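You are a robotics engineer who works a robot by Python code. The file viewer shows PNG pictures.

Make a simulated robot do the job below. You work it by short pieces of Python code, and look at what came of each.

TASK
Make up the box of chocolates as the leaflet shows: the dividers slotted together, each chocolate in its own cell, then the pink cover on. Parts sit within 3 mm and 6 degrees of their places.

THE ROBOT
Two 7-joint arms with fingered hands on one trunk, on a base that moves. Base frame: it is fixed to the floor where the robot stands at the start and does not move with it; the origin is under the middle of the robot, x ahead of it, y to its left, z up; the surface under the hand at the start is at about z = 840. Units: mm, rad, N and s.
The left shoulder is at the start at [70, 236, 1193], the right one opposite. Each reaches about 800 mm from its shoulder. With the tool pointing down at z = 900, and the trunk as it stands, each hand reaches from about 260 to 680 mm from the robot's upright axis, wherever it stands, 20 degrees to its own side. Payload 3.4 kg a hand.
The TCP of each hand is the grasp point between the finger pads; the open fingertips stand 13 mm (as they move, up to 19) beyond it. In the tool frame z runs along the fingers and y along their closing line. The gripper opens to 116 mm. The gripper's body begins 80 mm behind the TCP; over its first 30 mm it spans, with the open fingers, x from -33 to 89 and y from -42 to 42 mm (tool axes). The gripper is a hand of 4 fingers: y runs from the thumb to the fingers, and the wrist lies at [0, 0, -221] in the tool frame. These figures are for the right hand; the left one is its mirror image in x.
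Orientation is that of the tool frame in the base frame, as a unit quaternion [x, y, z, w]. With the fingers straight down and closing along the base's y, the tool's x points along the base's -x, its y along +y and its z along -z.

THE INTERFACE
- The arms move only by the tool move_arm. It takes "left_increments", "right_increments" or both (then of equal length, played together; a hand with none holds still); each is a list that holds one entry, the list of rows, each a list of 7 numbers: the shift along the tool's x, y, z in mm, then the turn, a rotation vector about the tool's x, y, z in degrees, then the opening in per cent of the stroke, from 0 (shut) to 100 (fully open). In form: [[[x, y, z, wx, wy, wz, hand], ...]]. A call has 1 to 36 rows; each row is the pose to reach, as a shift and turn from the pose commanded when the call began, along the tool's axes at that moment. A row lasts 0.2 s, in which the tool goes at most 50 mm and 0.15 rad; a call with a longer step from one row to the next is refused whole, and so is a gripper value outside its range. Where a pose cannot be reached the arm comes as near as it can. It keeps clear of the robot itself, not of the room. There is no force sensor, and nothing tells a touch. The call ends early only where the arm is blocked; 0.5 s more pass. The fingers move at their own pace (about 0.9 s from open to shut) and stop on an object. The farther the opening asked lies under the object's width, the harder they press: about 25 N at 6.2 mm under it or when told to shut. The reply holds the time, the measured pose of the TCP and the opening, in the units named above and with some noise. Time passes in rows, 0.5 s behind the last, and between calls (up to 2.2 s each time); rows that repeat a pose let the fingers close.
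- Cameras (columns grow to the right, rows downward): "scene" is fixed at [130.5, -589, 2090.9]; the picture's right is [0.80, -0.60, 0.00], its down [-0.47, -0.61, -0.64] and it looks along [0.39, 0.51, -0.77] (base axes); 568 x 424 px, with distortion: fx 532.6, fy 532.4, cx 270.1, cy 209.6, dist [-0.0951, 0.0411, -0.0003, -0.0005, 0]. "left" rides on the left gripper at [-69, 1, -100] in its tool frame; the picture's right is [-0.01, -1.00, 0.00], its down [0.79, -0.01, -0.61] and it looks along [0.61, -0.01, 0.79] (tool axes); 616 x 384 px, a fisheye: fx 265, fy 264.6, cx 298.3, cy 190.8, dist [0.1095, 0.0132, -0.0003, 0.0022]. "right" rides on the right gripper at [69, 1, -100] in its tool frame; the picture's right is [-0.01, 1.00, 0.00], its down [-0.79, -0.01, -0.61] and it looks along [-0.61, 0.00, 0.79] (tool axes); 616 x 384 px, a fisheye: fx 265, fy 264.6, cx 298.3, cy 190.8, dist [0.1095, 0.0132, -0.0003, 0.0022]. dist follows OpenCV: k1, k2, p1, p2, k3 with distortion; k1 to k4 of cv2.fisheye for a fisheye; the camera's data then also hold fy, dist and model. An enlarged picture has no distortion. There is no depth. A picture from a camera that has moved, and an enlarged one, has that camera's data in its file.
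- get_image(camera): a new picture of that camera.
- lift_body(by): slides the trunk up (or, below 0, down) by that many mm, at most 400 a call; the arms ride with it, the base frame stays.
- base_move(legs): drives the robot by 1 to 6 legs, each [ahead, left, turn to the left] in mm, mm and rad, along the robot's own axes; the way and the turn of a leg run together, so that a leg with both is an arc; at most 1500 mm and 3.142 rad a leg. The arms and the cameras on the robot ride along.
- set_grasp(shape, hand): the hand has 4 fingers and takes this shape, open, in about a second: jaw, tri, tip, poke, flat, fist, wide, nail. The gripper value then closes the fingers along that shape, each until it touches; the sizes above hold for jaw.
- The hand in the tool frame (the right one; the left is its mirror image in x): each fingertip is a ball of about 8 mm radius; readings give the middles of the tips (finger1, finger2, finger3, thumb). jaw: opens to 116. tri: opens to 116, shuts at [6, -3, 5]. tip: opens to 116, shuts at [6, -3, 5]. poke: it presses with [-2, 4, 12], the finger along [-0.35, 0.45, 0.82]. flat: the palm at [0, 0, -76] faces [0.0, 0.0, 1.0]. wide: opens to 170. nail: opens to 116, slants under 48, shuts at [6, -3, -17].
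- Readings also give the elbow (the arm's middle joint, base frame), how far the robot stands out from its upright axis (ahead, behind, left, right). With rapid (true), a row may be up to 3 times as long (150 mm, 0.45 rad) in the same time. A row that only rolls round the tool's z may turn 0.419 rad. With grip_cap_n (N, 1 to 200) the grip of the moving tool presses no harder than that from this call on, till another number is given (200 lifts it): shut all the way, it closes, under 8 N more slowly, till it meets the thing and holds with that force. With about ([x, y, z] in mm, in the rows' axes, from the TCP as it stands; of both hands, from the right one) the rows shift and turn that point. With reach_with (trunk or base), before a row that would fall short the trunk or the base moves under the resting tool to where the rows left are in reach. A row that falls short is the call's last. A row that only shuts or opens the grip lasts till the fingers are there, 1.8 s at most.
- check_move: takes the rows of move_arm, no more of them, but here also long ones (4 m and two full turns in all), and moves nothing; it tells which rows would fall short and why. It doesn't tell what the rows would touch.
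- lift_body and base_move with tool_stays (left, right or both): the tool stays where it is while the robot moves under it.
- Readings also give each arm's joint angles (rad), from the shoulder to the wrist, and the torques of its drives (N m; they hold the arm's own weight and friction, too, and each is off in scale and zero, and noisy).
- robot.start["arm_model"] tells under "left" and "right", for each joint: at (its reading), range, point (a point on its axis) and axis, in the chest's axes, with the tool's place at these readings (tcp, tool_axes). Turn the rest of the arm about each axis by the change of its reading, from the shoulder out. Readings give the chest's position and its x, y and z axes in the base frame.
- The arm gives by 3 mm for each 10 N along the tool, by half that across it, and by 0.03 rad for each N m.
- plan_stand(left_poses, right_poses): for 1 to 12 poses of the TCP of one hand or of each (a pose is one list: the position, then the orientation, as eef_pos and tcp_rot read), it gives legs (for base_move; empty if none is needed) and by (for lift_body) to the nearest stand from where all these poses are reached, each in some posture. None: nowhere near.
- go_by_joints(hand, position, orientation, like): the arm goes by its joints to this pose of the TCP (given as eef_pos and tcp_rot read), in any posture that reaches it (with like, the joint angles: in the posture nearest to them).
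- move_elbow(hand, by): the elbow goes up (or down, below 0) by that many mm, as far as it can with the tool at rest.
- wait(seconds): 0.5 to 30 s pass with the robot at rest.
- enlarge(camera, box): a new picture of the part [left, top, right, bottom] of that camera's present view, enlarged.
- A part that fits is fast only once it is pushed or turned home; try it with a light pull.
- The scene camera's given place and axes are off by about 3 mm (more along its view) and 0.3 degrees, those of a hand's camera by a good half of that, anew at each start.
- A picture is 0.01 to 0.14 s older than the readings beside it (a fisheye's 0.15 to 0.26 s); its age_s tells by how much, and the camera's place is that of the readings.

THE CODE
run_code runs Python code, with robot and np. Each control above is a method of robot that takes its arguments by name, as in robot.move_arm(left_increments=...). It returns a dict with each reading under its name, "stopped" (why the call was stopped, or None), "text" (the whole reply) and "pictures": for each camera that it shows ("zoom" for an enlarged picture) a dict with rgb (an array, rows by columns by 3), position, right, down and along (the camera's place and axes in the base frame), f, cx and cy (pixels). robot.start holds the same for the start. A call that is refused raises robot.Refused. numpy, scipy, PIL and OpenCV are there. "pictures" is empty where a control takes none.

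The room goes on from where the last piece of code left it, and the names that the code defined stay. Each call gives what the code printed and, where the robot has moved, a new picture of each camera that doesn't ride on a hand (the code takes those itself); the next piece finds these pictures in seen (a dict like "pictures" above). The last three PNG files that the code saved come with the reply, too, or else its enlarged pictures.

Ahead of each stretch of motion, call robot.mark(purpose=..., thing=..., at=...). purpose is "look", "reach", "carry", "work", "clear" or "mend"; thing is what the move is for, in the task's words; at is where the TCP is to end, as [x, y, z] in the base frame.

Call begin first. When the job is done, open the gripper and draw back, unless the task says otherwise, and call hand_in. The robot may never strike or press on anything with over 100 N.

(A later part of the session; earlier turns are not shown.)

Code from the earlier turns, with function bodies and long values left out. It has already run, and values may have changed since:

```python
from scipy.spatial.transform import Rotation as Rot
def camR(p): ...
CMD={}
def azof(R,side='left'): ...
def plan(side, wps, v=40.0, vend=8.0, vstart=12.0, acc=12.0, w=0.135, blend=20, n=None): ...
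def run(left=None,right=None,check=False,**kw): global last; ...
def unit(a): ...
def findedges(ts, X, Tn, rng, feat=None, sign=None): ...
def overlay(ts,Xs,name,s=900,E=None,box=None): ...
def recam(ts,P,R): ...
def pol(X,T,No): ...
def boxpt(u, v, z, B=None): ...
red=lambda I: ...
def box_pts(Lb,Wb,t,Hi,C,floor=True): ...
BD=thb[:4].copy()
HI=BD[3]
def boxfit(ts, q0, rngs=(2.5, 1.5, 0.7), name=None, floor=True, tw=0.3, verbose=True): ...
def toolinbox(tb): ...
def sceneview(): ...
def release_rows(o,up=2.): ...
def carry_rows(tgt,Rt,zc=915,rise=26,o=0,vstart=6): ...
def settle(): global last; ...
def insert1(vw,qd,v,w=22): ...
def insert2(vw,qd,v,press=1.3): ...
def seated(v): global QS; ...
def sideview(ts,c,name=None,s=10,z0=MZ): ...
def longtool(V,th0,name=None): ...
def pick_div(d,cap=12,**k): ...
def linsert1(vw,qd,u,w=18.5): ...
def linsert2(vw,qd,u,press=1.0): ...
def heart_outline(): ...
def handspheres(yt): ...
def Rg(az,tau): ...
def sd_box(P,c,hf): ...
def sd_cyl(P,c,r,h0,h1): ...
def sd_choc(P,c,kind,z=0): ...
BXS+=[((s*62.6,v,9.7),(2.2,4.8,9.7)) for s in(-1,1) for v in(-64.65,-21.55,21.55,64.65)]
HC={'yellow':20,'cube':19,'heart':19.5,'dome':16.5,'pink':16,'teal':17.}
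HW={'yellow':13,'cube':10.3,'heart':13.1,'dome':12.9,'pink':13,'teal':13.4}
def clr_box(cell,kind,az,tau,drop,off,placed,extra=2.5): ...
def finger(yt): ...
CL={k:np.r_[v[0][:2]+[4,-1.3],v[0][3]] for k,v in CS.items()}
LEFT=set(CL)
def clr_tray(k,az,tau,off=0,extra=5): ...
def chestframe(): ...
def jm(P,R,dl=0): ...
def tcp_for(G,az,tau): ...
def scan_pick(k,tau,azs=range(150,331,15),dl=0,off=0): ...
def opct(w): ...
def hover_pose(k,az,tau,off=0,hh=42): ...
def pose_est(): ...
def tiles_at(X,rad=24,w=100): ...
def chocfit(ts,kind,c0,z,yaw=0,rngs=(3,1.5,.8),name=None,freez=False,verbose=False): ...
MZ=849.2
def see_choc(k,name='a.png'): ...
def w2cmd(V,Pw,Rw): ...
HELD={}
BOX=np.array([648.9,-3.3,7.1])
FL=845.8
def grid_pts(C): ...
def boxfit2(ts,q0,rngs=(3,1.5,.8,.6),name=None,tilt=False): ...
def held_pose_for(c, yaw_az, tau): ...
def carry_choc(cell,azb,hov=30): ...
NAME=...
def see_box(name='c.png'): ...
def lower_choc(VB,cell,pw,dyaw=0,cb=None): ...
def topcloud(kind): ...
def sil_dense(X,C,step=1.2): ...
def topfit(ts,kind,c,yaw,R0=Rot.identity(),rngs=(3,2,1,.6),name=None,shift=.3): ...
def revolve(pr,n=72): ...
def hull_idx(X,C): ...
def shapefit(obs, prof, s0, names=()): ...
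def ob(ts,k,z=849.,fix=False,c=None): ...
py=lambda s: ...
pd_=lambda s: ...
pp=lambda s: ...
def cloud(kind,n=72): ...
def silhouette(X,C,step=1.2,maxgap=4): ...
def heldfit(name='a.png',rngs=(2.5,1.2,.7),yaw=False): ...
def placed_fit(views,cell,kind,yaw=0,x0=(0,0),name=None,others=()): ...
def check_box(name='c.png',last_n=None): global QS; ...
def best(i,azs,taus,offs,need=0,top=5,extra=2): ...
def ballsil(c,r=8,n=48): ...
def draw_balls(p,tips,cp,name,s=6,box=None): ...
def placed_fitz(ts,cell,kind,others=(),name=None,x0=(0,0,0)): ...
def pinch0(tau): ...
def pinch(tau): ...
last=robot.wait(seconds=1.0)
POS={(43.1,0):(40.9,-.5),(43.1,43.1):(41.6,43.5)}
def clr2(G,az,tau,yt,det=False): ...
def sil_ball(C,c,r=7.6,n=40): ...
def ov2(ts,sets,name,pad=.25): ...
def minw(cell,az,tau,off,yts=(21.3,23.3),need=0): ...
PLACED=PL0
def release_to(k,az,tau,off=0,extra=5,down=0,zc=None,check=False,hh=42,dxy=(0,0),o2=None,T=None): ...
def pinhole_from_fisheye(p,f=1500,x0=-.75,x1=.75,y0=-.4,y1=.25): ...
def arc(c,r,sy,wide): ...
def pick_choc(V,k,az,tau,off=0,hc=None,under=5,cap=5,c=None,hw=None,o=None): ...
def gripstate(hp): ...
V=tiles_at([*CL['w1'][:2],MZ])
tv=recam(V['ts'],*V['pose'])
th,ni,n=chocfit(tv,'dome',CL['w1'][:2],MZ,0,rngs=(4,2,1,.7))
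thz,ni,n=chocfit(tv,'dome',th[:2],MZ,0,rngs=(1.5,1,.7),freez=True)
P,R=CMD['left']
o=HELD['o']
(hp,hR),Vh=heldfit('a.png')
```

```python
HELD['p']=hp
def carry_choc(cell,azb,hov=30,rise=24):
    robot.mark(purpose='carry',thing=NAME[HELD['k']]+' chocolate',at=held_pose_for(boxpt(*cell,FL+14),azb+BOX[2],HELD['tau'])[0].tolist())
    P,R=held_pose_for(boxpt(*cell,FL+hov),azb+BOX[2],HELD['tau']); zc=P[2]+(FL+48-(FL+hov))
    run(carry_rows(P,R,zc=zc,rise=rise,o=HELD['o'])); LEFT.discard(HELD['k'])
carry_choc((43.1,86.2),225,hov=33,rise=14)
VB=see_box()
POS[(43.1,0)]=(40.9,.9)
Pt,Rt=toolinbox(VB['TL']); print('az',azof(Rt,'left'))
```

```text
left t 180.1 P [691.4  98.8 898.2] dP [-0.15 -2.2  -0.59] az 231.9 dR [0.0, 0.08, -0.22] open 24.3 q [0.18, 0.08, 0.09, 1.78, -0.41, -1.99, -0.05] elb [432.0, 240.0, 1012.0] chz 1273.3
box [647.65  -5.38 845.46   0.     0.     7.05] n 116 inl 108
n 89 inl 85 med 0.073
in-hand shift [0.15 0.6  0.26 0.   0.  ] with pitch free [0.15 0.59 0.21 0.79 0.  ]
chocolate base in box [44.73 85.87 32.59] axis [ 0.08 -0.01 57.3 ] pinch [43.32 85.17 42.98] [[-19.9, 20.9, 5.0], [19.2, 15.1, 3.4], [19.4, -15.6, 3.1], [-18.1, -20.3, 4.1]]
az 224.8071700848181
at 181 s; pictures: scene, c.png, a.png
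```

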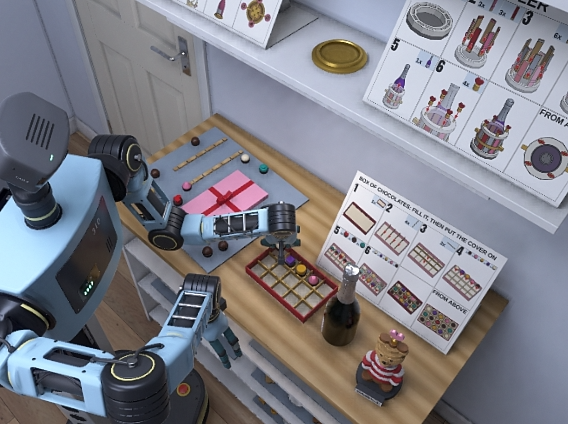

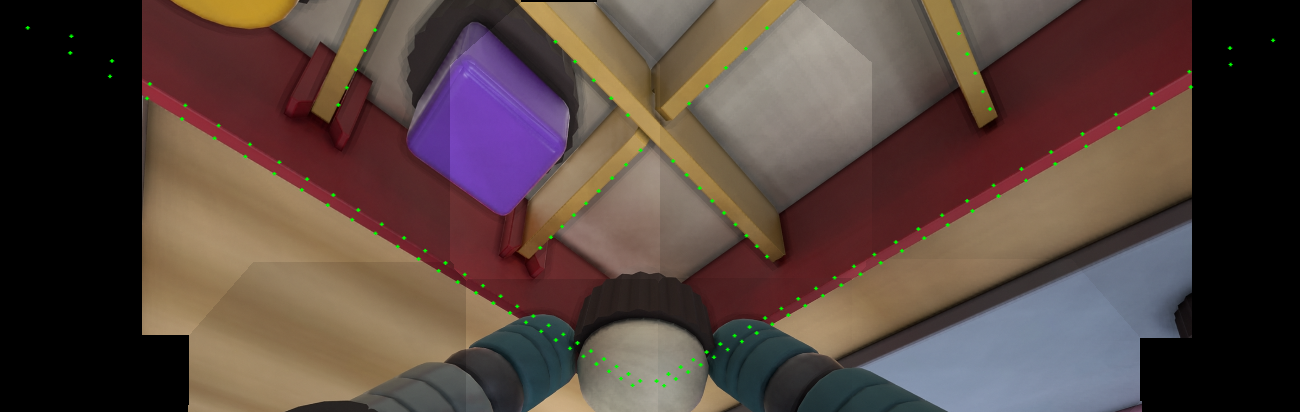

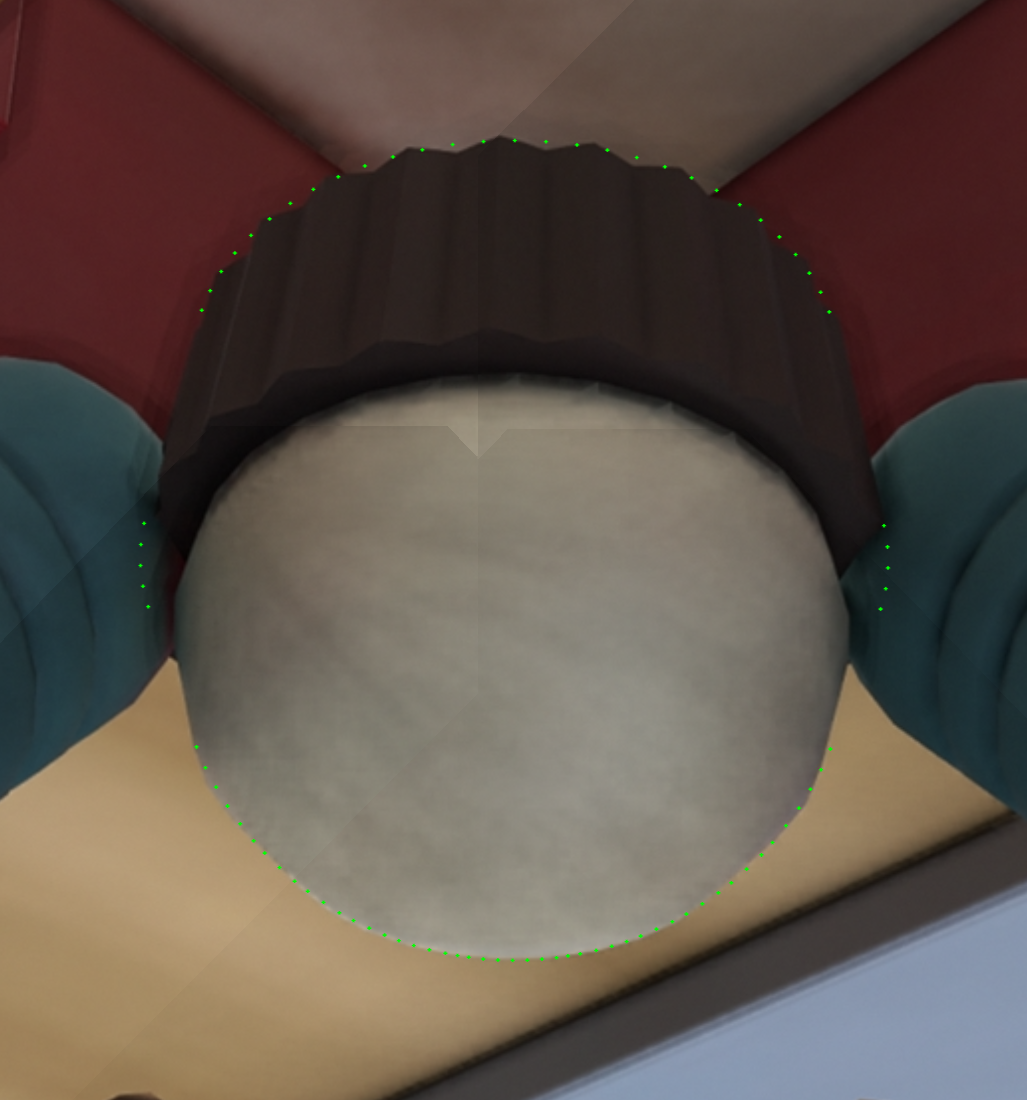

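```python
for inw in (0,.7,1.4):
    cell=np.array([43.1,86.2])-inw*.707
    print(inw,[minw(cell,225,25,1.5,yts=(20.6,yo),need=nd) for yo in (22,22.6,23.2) for nd in(0,-.4)])
PLACED.append(((43.1,86.2),'dome',0))
for tau in (25,):
    for az in (130,135,140): print(az,[minw((43.1,-86.2),az,tau,off,yts=(20.6,22.6)) for off in (0,1,2,3,4)])
PLACED.pop()
for az,tau in((135,25),(315,-25),(225,25),(45,-25)): print(az,tau,jm(*tcp_for(boxpt(43.1,-86.2,FL+33),az+7,tau)),tcp_for(boxpt(43.1,-86.2,FL+33),az+7,tau)[0])
for k in('b_far','b_left'): scan_pick(k,25,range(135,241,15))
```

```text
0 [32.0, 31.0, 33.0, 32.0, 33.5, 33.0]
0.7 [31.0, 29.0, 32.0, 31.0, 33.0, 32.0]
1.4 [29.0, 27.5, 30.5, 29.0, 32.0, 30.5]
130 [37.0, 36.5, 34.0, 33.5, 32.5]
135 [34.0, 33.5, 32.5, 30.5, 28.0]
140 [37.0, 36.5, 34.0, 33.5, 32.5]
135 25 (0.75, -0.75, 464) [716.79 -94.78 888.57]
315 -25 (0.75, 2.4, 460) [713.5  -92.27 887.23]
225 25 (0.58, 0.82, 548) [713.6  -69.05 888.57]
45 -25 (0.58, -2.33, 550) [711.08 -72.34 887.23]
b_far 135 25 clr 113.7 (0.55, -3.01, 544) (0.46, -2.9, 528)
b_far 150 25 clr 119.5 (0.6, -2.73, 525) (0.52, -2.62, 510)
b_far 165 25 clr 124.5 (0.64, -2.42, 508) (0.56, -2.35, 492)
b_far 180 25 clr 123.8 (0.69, -2.14, 493) (0.61, -2.04, 476)
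b_far 195 25 clr 122.4 (0.72, -1.82, 482) (0.62, -1.73, 464)
b_far 210 25 clr 118.3 (0.73, -1.5, 475) (0.63, -1.42, 457)
b_far 225 25 clr 114.9 (0.71, -1.84, 473) (0.59, -1.12, 455)
b_far 240 25 clr 116.6 (0.73, -1.52, 477) (0.6, -1.55, 459)
b_left 135 25 clr 30.5 (0.36, -2.98, 421) (0.37, -2.87, 401)
b_left 150 25 clr 24.0 (0.32, -2.84, 404) (0.31, -2.68, 383)
b_left 165 25 clr 22.8 (0.3, -2.74, 387) (0.28, -2.51, 366)
b_left 180 25 clr 27.2 (0.32, -2.6, 371) (0.27, -2.36, 348)
b_left 195 25 clr 36.5 (0.36, -2.54, 357) (0.28, -2.28, 333)
b_left 210 25 clr 48.9 (0.39, -2.4, 346) (0.32, -2.16, 322)
b_left 225 25 clr 51.1 (0.4, -2.17, 340) (0.32, -2.24, 315)
b_left 240 25 clr 53.8 (0.41, -1.93, 339) (0.31, -1.94, 313)
at 181 s; pictures: none, as the robot has not moved
```

```python
lower_choc(VB,(42.5,85.6),31.5)
VB2=see_box()
```

```text
left t 182.2 P [689.1  98.8 887.6] dP [-0.29 -1.64  0.3 ] az 231.9 dR [0.0, 0.08, -0.22] open 24.8 q [0.17, 0.07, 0.09, 1.76, -0.41, -1.96, -0.03] elb [419.0, 238.0, 1010.0] chz 1273.4
box [648.02  -4.29 845.76   0.     0.     7.06] n 118 inl 107
n 89 inl 84 med 0.051
in-hand shift [ 0.15  0.71 -0.15  0.    0.  ] with pitch free [ 0.15  0.71 -0.19  0.9   0.  ]
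chocolate base in box [41.94 84.87 22.08] axis [ 0.04  0.09 57.3 ] pinch [40.56 84.39 32.1 ] [[-18.0, 21.1, 3.8], [19.2, 15.1, 3.4], [18.8, -14.0, 3.0], [-17.1, -20.1, 3.8]]
at 183 s; pictures: scene, c.png, a.png
```

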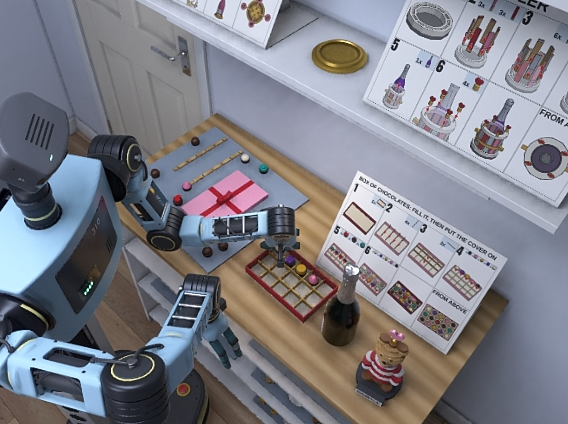

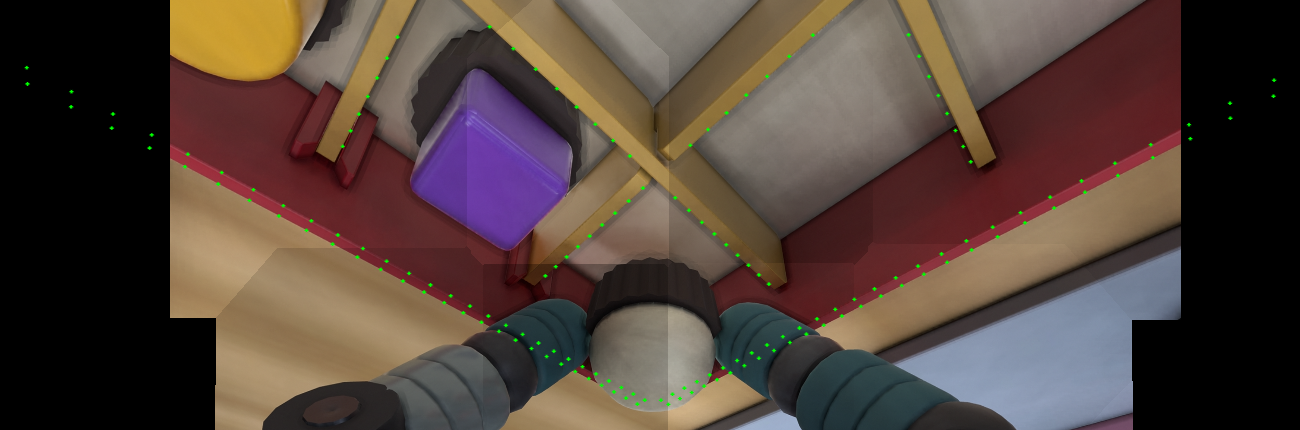

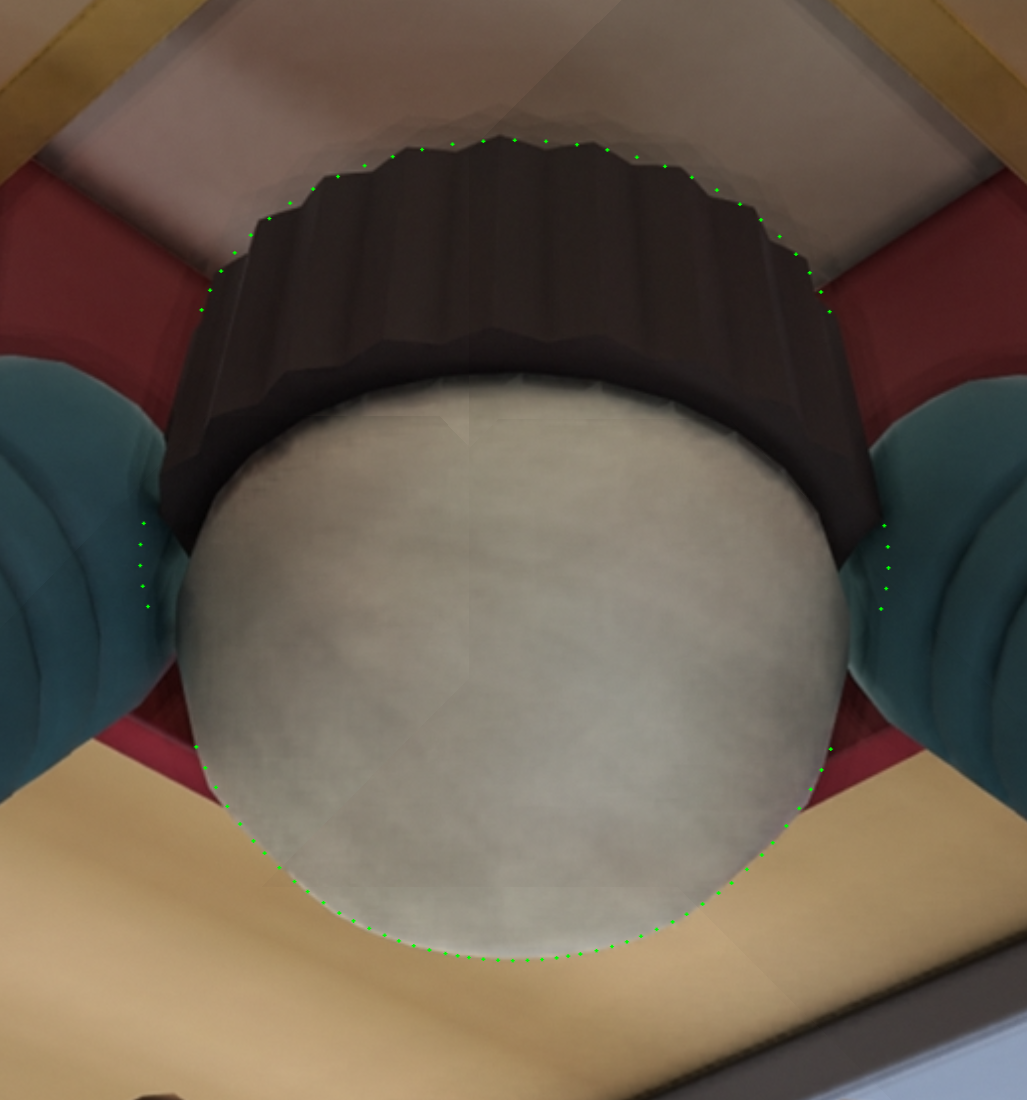

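```python
def boxvec(du,dv): return Rot.from_euler('z',BOX[2],degrees=True).apply([du,dv,0])[:2]
release_to('b_far',187,25,off=1.8,extra=2,down=-.2,dxy=boxvec(.75,.85))
PLACED.append(((43.1,86.2),'dome',0))
check_box()
V=see_choc('b_far')
```

```text
left t 188.6 P [749.2 618.9 901.6] dP [ 0.52 -1.01  0.63] az 187.3 dR [0.04, -0.12, 0.29] open 39.1 q [-0.68, 0.43, 1.41, 1.45, 0.85, -1.27, -1.82] elb [380.0, 483.0, 1085.0] chz 1273.2
scene box [647.34  -5.05 843.    -1.28   0.16   6.21]
yellow [43.  0.] off [-2.52  1.45] |2.9|  23 58
cube [43. 43.] off [-0.98 -2.82] |3.0| yaw 0.2 52 82
pink [ 43. -43.] off [0.04 4.02] |4.0|  54 62
dome [43. 86.] off [-0.33  2.83] |2.8|  41 66
b_far fit [731.4  618.54 849.2    0.22] free z [731.6  618.57 848.96   0.22] 82 82 expected [732.27 617.87   0.22]
at 189 s; pictures: scene, c.png, a.png
```

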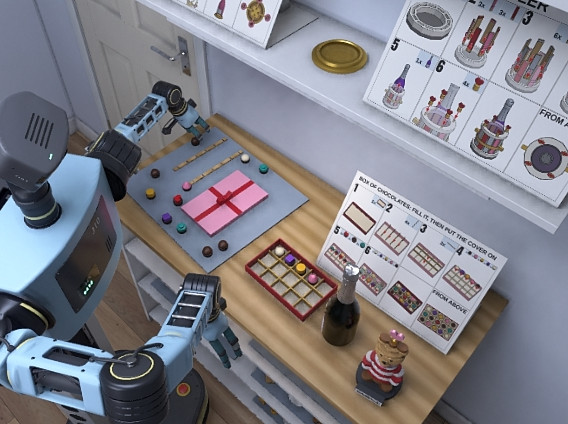

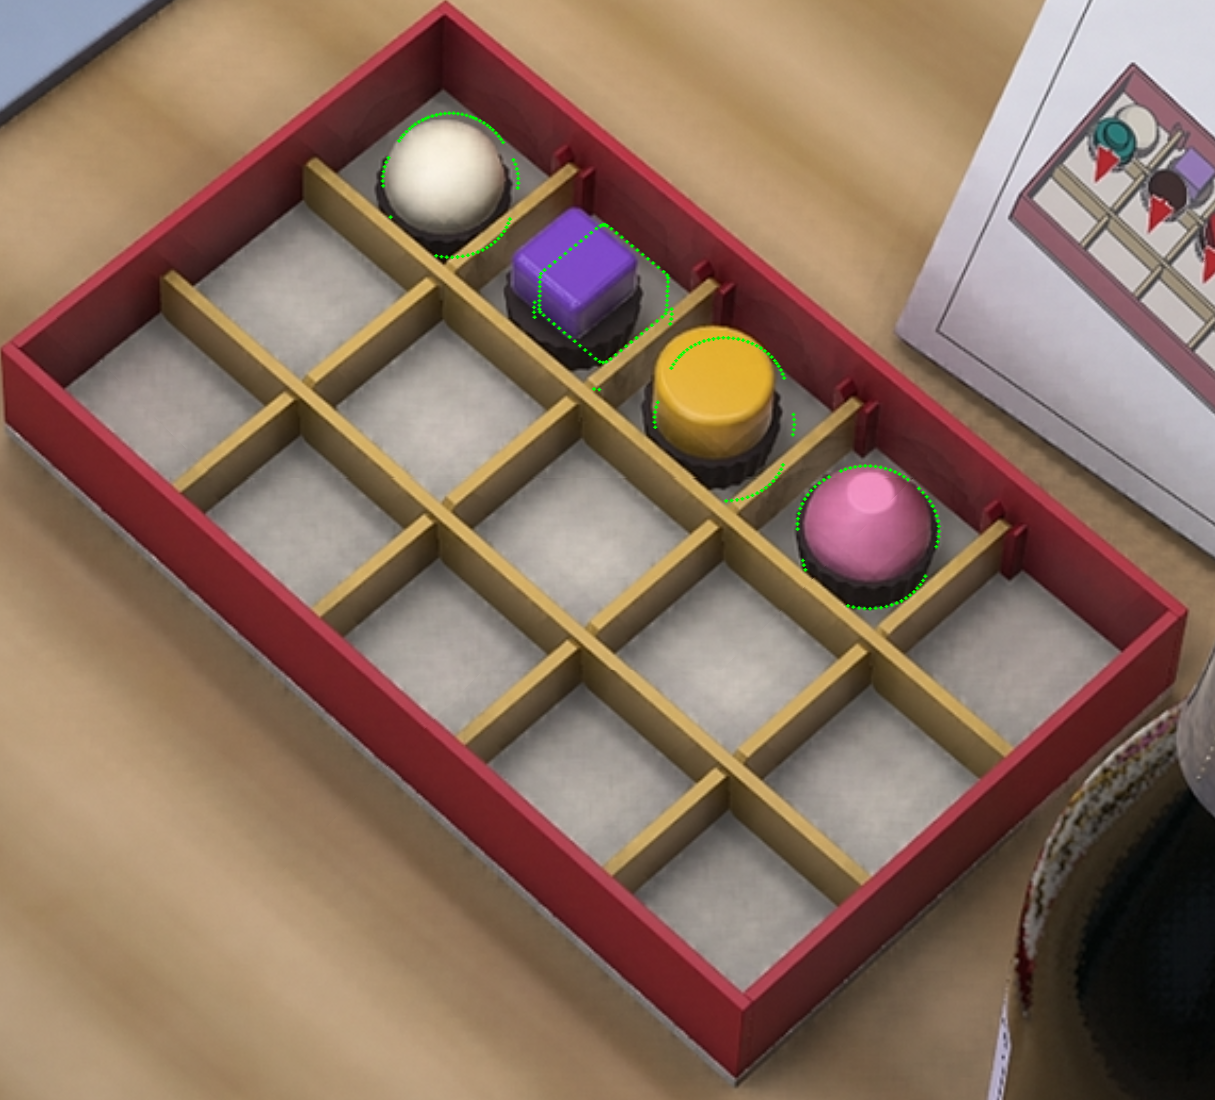

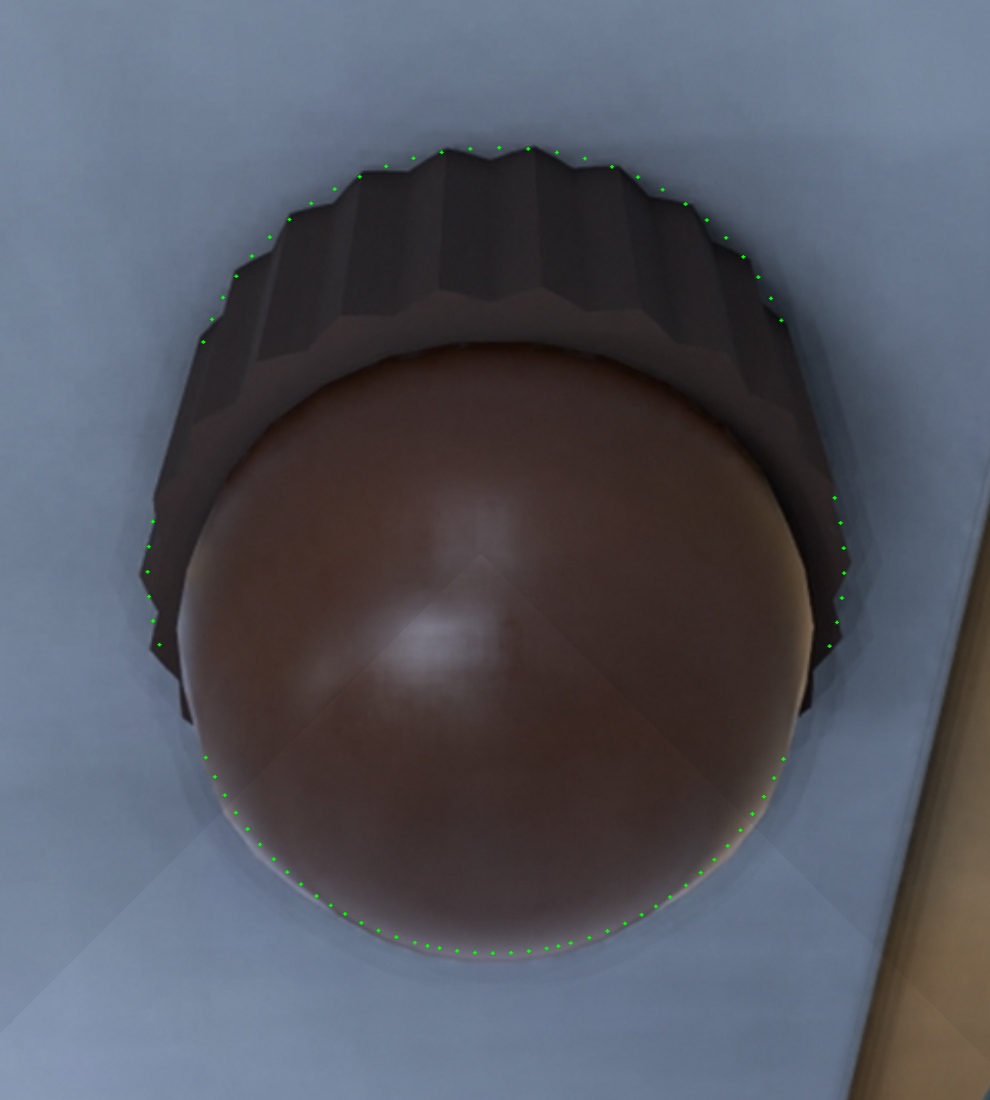

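```python
sv=sceneview()
def scenebox(sv,q0):
    best=None
    for dx,dy in[(0,0),(3,0),(-3,0),(0,3),(0,-3),(3,3),(-3,3),(3,-3),(-3,-3)]:
        q=np.array(q0,float)+[dx,dy,0,0,0,0]; q[2:5]=841.9,0,0
        q,TS=boxfit(sv,q,rngs=(2.5,1.5,.7),tw=3,verbose=False); C=TS[0]['position']; M=camR(TS[0])
        X,T,No=box_pts(*BD,C,True); X=X+[0,0,HI]; Xc=(X-C)@M.T; Tc=T@M.T; dm,nm,g=findedges(TS,Xc,Tc,.7,red,pol(Xc,Tc,No@M.T))
        sc=int(((np.linalg.norm(dm-unit(Xc),axis=1)*np.linalg.norm(Xc,axis=1)<.3)&(g>8)).sum())
        if best is None or sc>best[0]: best=(sc,q,TS,len(X))
        if sc>.93*len(X): break
    return best
sc,QS,TS,n=scenebox(sv,[645.73,-1,841.9,0,0,7.1]); print(sc,n,QS)
def topmask_center(TS,cell,kind):
    out=[]
    for x0 in[(0,0),(1.5,0),(-1.5,0),(0,1.5),(0,-1.5)]:
        x,ni,n,X=placed_fit([TS],cell,kind,dict((c,y) for c,k,y in PLACED)[cell],x0=x0,others=PLACED); out.append((ni/n,x,ni,n,X))
    return max(out,key=lambda t:t[0])[1:]
def check_box(name='c.png',last_n=None):
    global QS
    sc,QS,TS,n=scenebox(sceneview(),QS); print('scene box',QS,sc,n); Xs=[]; C=TS[0]['position']; M=camR(TS[0])
    for cell,kind,yaw in PLACED[-(last_n or 99):]:
        x,ni,n,X=topmask_center(TS,cell,kind); Xs.append(X); POS[cell]=tuple(np.array(cell)+x[:2])
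        print(kind,np.round(cell),'off',x[:2],'|%.1f|'%np.hypot(*x[:2]),'yaw %.1f'%x[2] if kind in('cube','heart') else '',ni,n)
    X=(np.array([[u,v,w] for u in(-70,70) for v in(-112,112) for w in(0,30)])-C)@M.T; a=X[:,0]/X[:,2]; b=X[:,1]/X[:,2]
    overlay(TS,Xs,name,box=(a.min(),a.max(),b.min(),b.max())); return TS
TS=check_box()
```

```text
376 400 [647.33  -0.19 841.87  -0.09   0.17   6.8 ]
scene box [647.36  -0.17 841.82  -0.09   0.17   6.81] 376 400
yellow [43.  0.] off [-2.22  0.94] |2.4|  58 58
cube [43. 43.] off [-1.73  0.52] |1.8| yaw 1.9 64 92
pink [ 43. -43.] off [-0.08 -0.23] |0.2|  57 60
dome [43. 86.] off [-2.75 -2.82] |3.9|  47 47
at 189 s; pictures: c.png
```

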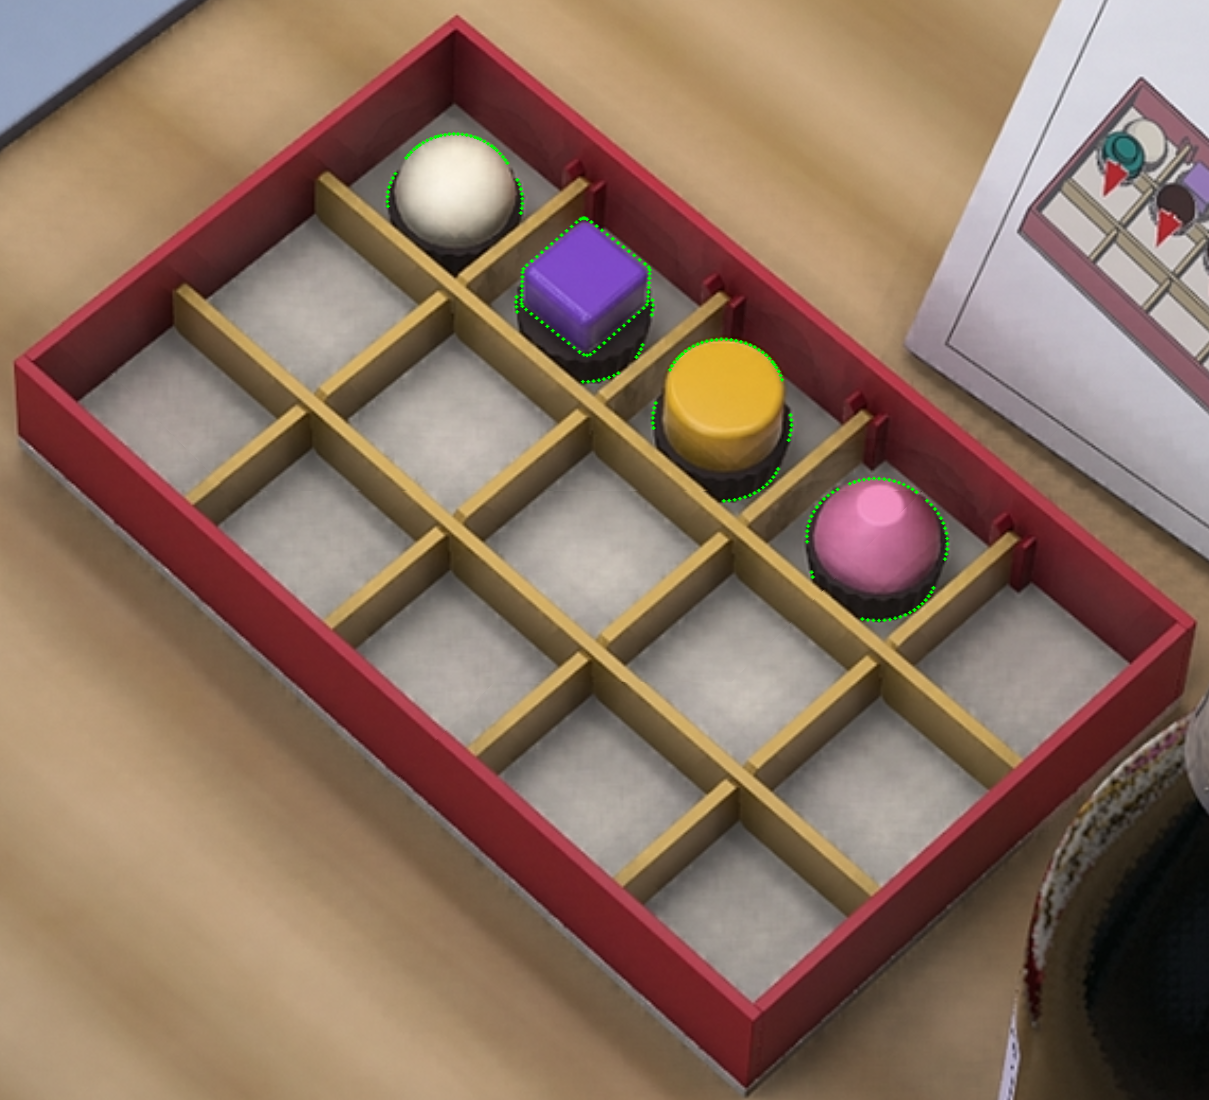

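```python
NAIL=[8.,8.,4.]
def finger3(yt):
    b=np.array([27,-79.]); t=np.array([yt,4.7]); d=np.linalg.norm(t-b); a=np.arccos((45**2+d*d-54**2)/(2*45*d))+np.arctan2(t[0]-b[0],t[1]-b[1])
    k=b+45*np.array([np.sin(a),np.cos(a)]); u=unit(k-t); dors=np.array([-u[1],u[0]])
    pts=[(0,*(t+u*s),r) for s,r in ((0,8),(3,8.2),(6,8.4),(9,8.6),(13,8.8),(18,8.8),(24,9.5),(32,9.8),(42,10),(54,11))]
    pts+=[(x,*(t-u*s+dors*(NAIL[0]-.5)),.5) for s in np.linspace(-2,NAIL[1]-.5,6) for x in np.linspace(-NAIL[2]+.5,NAIL[2]-.5,5)]
    return np.array(pts),np.degrees(np.arctan2(u[0],-u[1]))
def handspheres(yt,yfar=None):
    out=[]
    for sx in(-1,1):
        f=finger3(yt)[0]
        out+=[np.c_[sx*19+f[:,0],sy*f[:,1],f[:,2],f[:,3]] for sy in(-1,1)]
    return np.concatenate(out)
print('slant',[finger3(y)[1] for y in (8,20.6,23,28)])
def clrw(G,az,tau,yt):
    R=Rg(az,tau); H=handspheres(yt); P=R.apply(H[:,:3]-pinch0(tau))+np.array(G,float)
    return np.array([(sd_box(P,np.array(c),np.array(hf))-H[:,3]).min() for c,hf in BXS])
for NAIL in ([8,4,4],[8,8,3],[8,8,5],[8,10,4],[7,10,4],[9,8,4],[9,9,6],[6,11,4],[8,11,6]):
    e1=clrw((43.0,-43.1,26.5),203,25,21.4); e2=clrw((40.9,84.05,32.6),224.8,25,20.6); e3=clrw((40.9+.75-2.1,84.05+.85-2.5,32.3),224.8,25,23)
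    H=handspheres(21); low=(Rg(0,25).apply(H[:,:3]-pinch0(25))[:,2]-H[:,3]).min()
    print(NAIL,'e1 %.1f'%e1.min(),'e2',e2[[1,3]],'e3',e3[[1,3]],'lowest %.1f'%low)
```

```text
slant [np.float64(39.81076142351969), np.float64(33.26337938518982), np.float64(31.76929181188838), np.float64(28.434061370208703)]
[8, 4, 4] e1 2.3 e2 [1.27 1.13] e3 [0.84 0.98] lowest -8.3
[8, 8, 3] e1 0.1 e2 [1.83 1.68] e3 [1.42 1.55] lowest -11.0
[8, 8, 5] e1 -0.7 e2 [0.79 0.65] e3 [0.35 0.5 ] lowest -11.8
[8, 10, 4] e1 -1.8 e2 [1.29 1.14] e3 [0.87 1.01] lowest -12.9
[7, 10, 4] e1 -1.1 e2 [2.1  1.96] e3 [1.66 1.8 ] lowest -12.4
[9, 8, 4] e1 -0.8 e2 [0.44 0.29] e3 [0.02 0.15] lowest -11.9
[9, 9, 6] e1 -1.6 e2 [-0.52 -0.66] e3 [-0.98 -0.83] lowest -13.5
[6, 11, 4] e1 -0.5 e2 [2.28 2.14] e3 [1.84 1.97] lowest -12.7
[8, 11, 6] e1 -1.9 e2 [0.33 0.25] e3 [-0.08  0.02] lowest -14.5
at 189 s; pictures: none, as the robot has not moved
```

```python
NAIL=[9.,8.,4.5]
BOX=(650.5,0.6,6.8); QL=np.array([650.1,0.3,845.8,0,0,6.8])
def minw(cell,az,tau,off,yts=(20.6,22.8),need=0):
    lean=np.sign(tau)*np.array([np.cos(np.radians(az)),np.sin(np.radians(az))])
    for w in np.arange(23,44,.5):
        if min(clr2((*(np.array(cell)+lean*off),w),az,tau,yt) for yt in yts)>=need: return float(w)
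for tau in (8,15,25,35):
    for az in (135,225,45): print(tau,az,[minw((43.1,-86.2),az,tau,off,need=.3) for off in (0,1.5,3,4.5)])
```

```text
8 135 [39.5, 39.5, 36.5, 33.0]
8 225 [39.5, 40.5, 40.5, 40.5]
8 45 [39.5, 40.5, 40.5, 40.5]
15 135 [39.5, 39.0, 38.5, 34.0]
15 225 [39.5, 39.0, 41.0, 41.0]
15 45 [39.5, 39.0, 41.0, 41.0]
25 135 [39.0, 38.5, 37.5, 37.0]
25 225 [39.0, 38.5, 39.0, 40.5]
25 45 [39.0, 38.5, 39.0, 40.5]
35 135 [39.5, 38.0, 37.0, 36.0]
35 225 [39.5, 38.0, 37.5, 38.5]
35 45 [39.5, 38.0, 37.5, 38.5]
at 189 s; pictures: none, as the robot has not moved
```

```python
for k in('dome','pink','teal'): HC[k]=9.4
pick_choc(V,'b_far',187,25,off=1.2,under=4.5,cap=5)
settle(); print(last['left_fingertips'])
(hp,hR),Vh=heldfit('b.png'); gripstate(hp)
```

```text
left t 191.7 P [748.4 621.7 869. ] dP [ 0.33 -0.02  1.51] az 186.9 dR [-0.26, -0.12, -0.08] open 25.7 q [-0.65, 0.43, 1.36, 1.36, 0.85, -1.19, -1.87] elb [379.0, 477.0, 1081.0] chz 1273.0
[[-19.4, 22.2, 4.5], [19.3, 12.4, 2.1], [18.2, -12.9, 2.0], [-17.8, -20.7, 4.1]]
[[-18.8, 22.4, 3.4], [20.1, 12.2, 3.2], [18.2, -12.9, 2.0], [-17.8, -20.7, 4.1]]
n 91 inl 78 med 0.070
in-hand shift [-0.95  0.26  0.7   0.    0.  ] with pitch free [-0.95  0.27  0.78 -1.72  0.  ]
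chord 0.6 side -0.3 hc 10.4 near 21.549999999999997 far 12.55
at 192 s; pictures: scene, b.png
```

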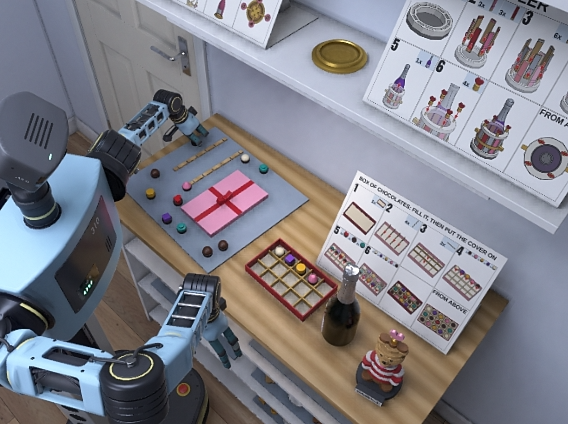

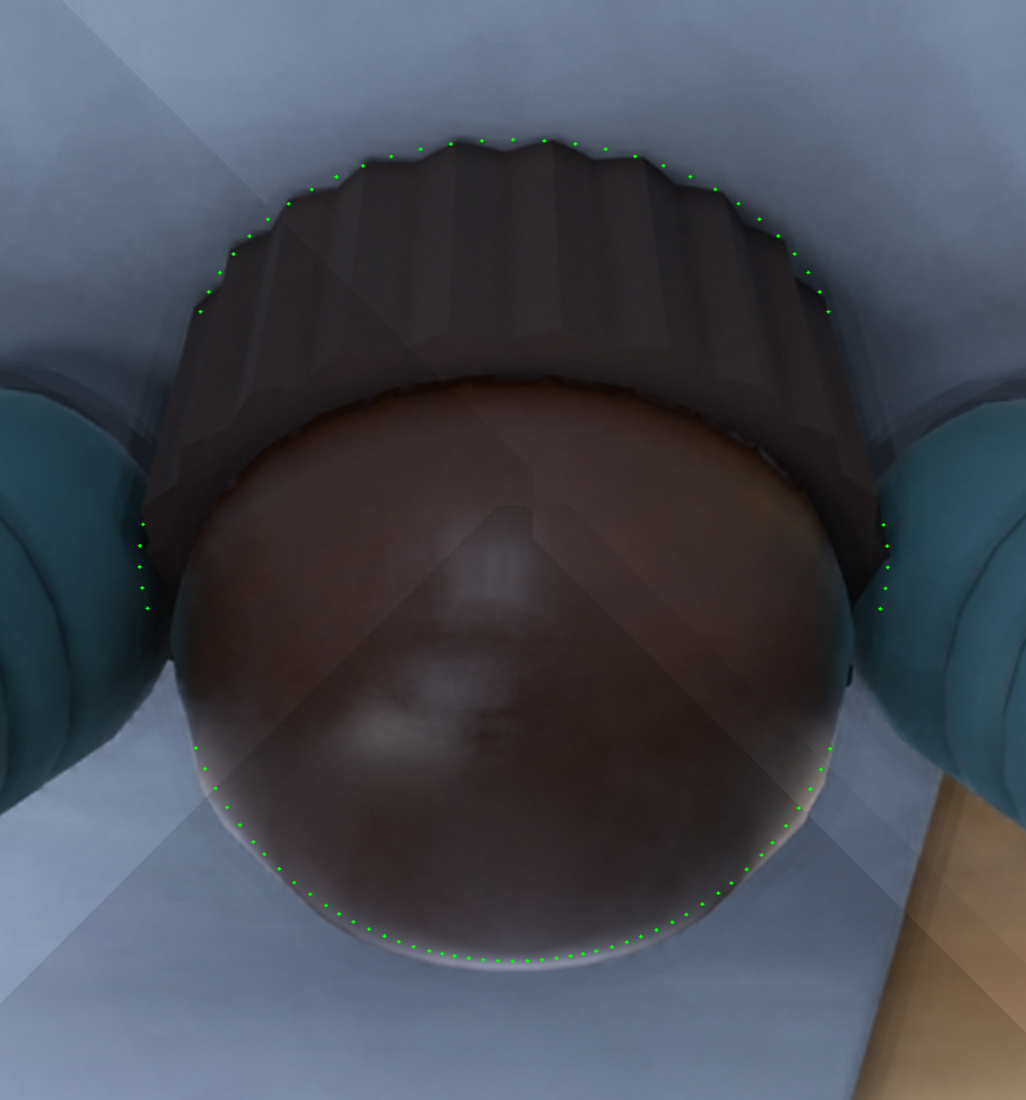

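```python
def lift_check(ds=(4,11,19)):
    robot.mark(purpose='carry',thing=NAME[HELD['k']]+' chocolate',at=(CMD['left'][0]+[0,0,ds[-1]]).tolist())
    P,R=CMD['left']; run([(P+[0,0,d],R,HELD['o']) for d in ds]); p0=HELD['p'].copy()
    (hp,hR),Vh=heldfit('b.png'); gripstate(hp); ok=np.linalg.norm(hp-p0)<2.6
    if ok: HELD['p']=hp
    return ok
HELD['p']=hp
if lift_check():
    carry_choc((43.1,-86.2),135,hov=37,rise=14)
    VB=see_box()
```

```text
left t 193.4 P [749.2 622.3 886.4] dP [ 1.13  0.58 -0.09] az 186.7 dR [-0.12, -0.11, -0.17] open 23.8 q [-0.67, 0.43, 1.38, 1.41, 0.86, -1.23, -1.84] elb [378.0, 481.0, 1085.0] chz 1273.2
n 91 inl 71 med 0.127
in-hand shift [0.06 1.63 0.6  0.   0.  ] with pitch free [0.06 1.64 0.56 1.13 0.  ]
chord 0.9 side -1.9 hc 11.0 near 21.9 far 14.0
left t 198.3 P [718.8 -91.1 902.7] dP [ 0.44 -1.95 -0.83] az 141.8 dR [0.24, 0.11, 0.1] open 22.1 q [0.39, 0.24, -0.16, 1.55, 0.14, -1.49, -1.21] elb [489.0, 219.0, 1036.0] chz 1272.1
box [649.7    2.33 845.07   0.     0.     6.58] n 115 inl 105
n 91 inl 85 med 0.072
in-hand shift [0.01 0.63 0.06 0.   0.  ] with pitch free [-0.09  0.64 -0.18  1.97  0.  ]
chocolate base in box [ 43.9  -89.95  36.92] axis [ 0.08 -0.25 57.3 ] pinch [ 45.   -87.52  47.93] [[-18.4, 23.6, 5.5], [18.9, 16.4, 3.7], [18.9, -18.5, 4.2], [-18.8, -20.3, 4.9]]
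at 199 s; pictures: scene, b.png, c.png, a.png
```

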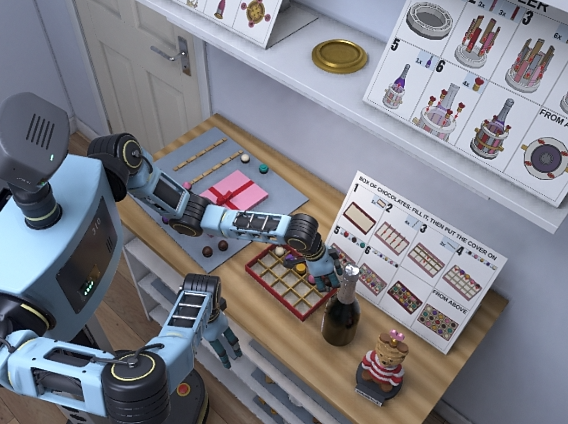

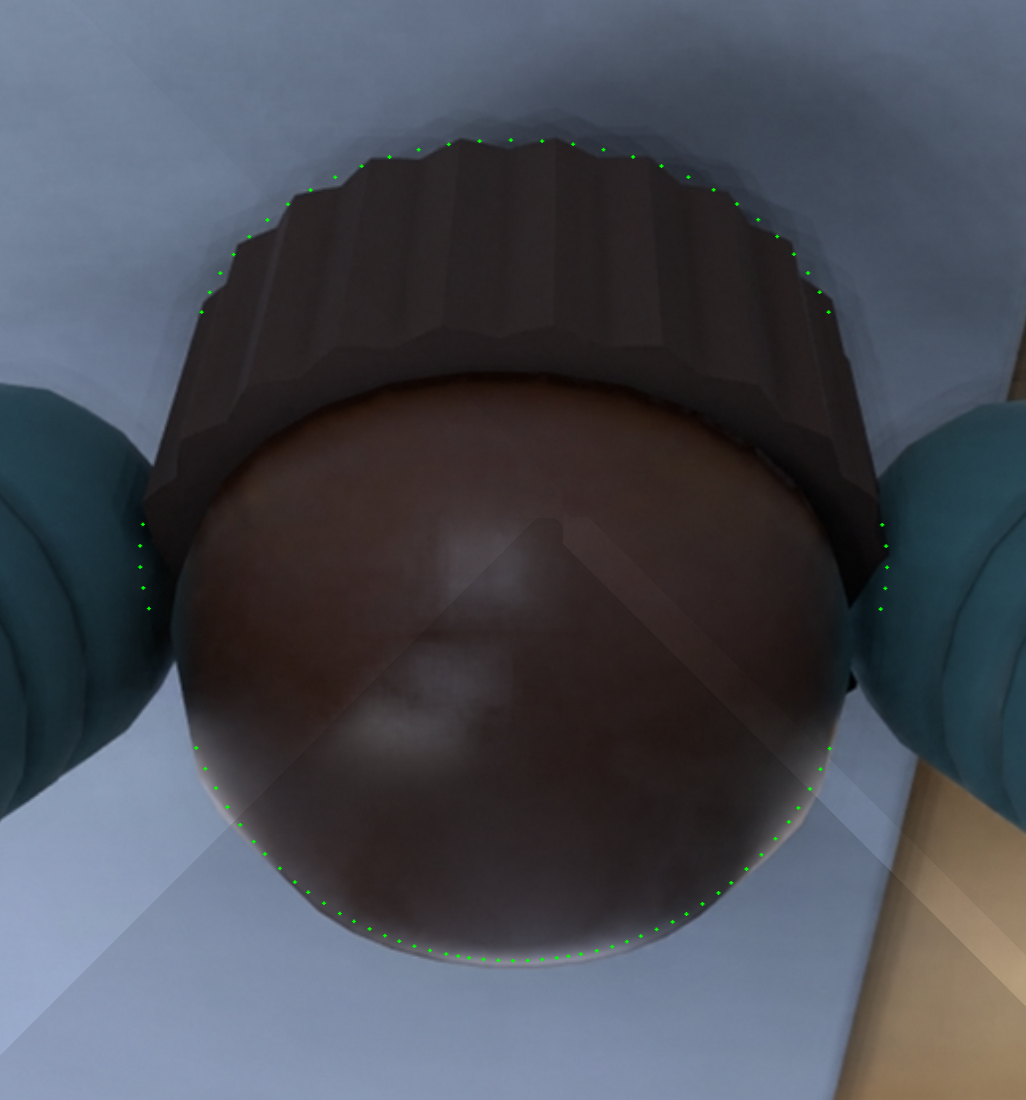

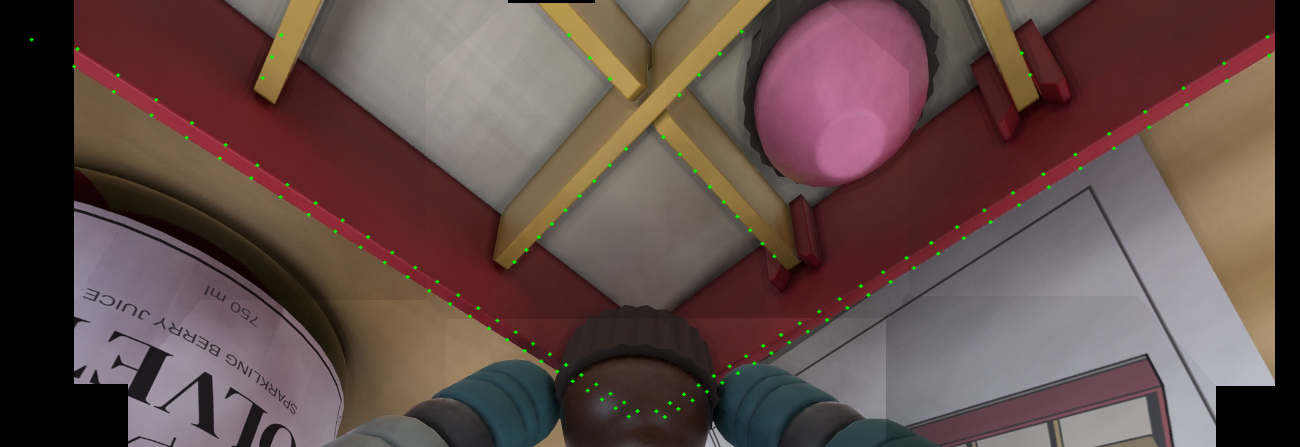

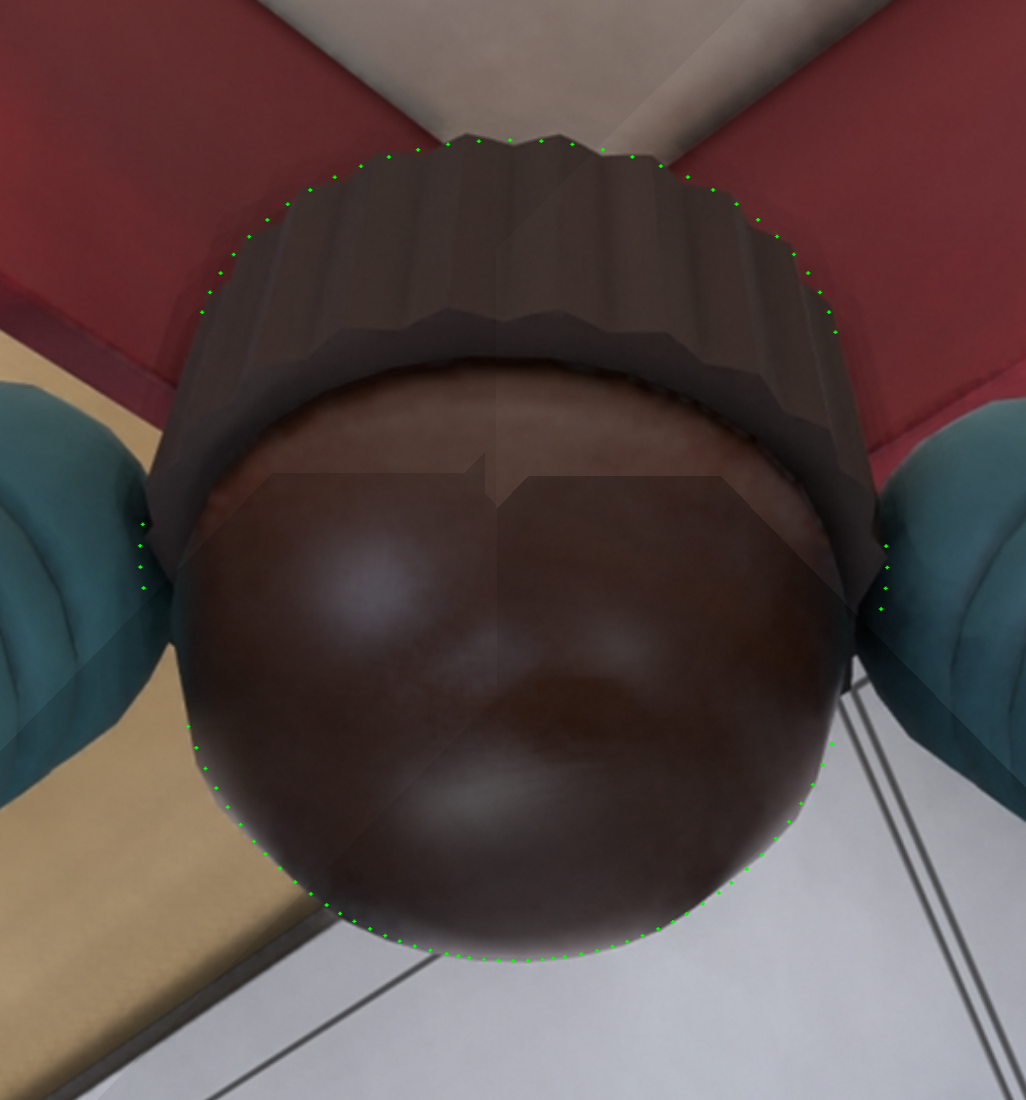

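```python
def lower2(VB,cell,pw,pitch=0,dyaw=0,lat=.5,fw=0):
    TL=VB['TL']; Pt,Rt=toolinbox(TL); G=Pt+Rt.apply(pinch(HELD['tau'])); y=Rt.apply([0,1,0]); y=unit(y*[1,1,0]); cb=VB['cb'].copy()
    a=np.radians(azof(Rt,'left')); tc=np.array([np.cos(a),np.sin(a),0])
    cb=cb+y*np.dot(G-cb,y)*lat-tc*fw; piv=np.array([cb[0],cb[1],G[2]])
    D=Rot.from_euler('z',dyaw,degrees=True)*Rot.from_rotvec(np.cross(tc,[0,0,1])*np.radians(pitch))
    P2=np.array([cell[0],cell[1],pw])+D.apply(Pt-piv); R2=D*Rt; P,R=CMD['left']
    print('tool z in box',Rt.apply([0,0,1]),'->',R2.apply([0,0,1]))
    Pn,Rn=P+R.apply(Rt.inv().apply(P2-Pt)),R*(Rt.inv()*R2); A=Pn.copy(); A[2]+=(P[2]-Pn[2])*.55; o=HELD['o']
    run(plan('left',[(A,Rn,o),(Pn,Rn,o)],v=9,vstart=6,vend=2.5,acc=4,blend=4))
print([round(clr2((43.1,-86.2,w),135,21,yt),1) for w in(38.5,39,39.5,40) for yt in (21,24.7)])
lower2(VB,(43.1,-86.2),39.5,pitch=3.8)
HELD['R']=HELD['R']*Rot.identity()
VB2=see_box()
```

```text
[np.float64(0.4), np.float64(-0.4), np.float64(0.8), np.float64(-0.2), np.float64(1.3), np.float64(0.0), np.float64(1.8), np.float64(0.5)]
tool z in box [ 0.3  -0.29 -0.91] -> [ 0.26 -0.25 -0.93]
left t 199.9 P [717.  -87.5 893.6] dP [ 0.14 -0.59 -0.3 ] az 141.8 dR [-0.09, 0.01, -0.04] open 22.1 q [0.42, 0.24, -0.16, 1.49, 0.16, -1.51, -1.22] elb [491.0, 215.0, 1041.0] chz 1272.1
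box [648.72   3.46 845.63   0.     0.     6.55] n 118 inl 109
n 91 inl 78 med 0.072
in-hand shift [ 0.01  0.6  -0.07  0.    0.  ] with pitch free [-0.08  0.6  -0.25  1.54  0.  ]
chocolate base in box [ 41.85 -86.98  28.69] axis [ 2.72 -2.59 57.18] pinch [ 43.47 -85.07  39.62] [[-18.4, 23.6, 5.5], [18.9, 16.4, 3.7], [18.9, -18.5, 4.2], [-18.8, -20.3, 4.9]]
at 200 s; pictures: scene, c.png, a.png
```

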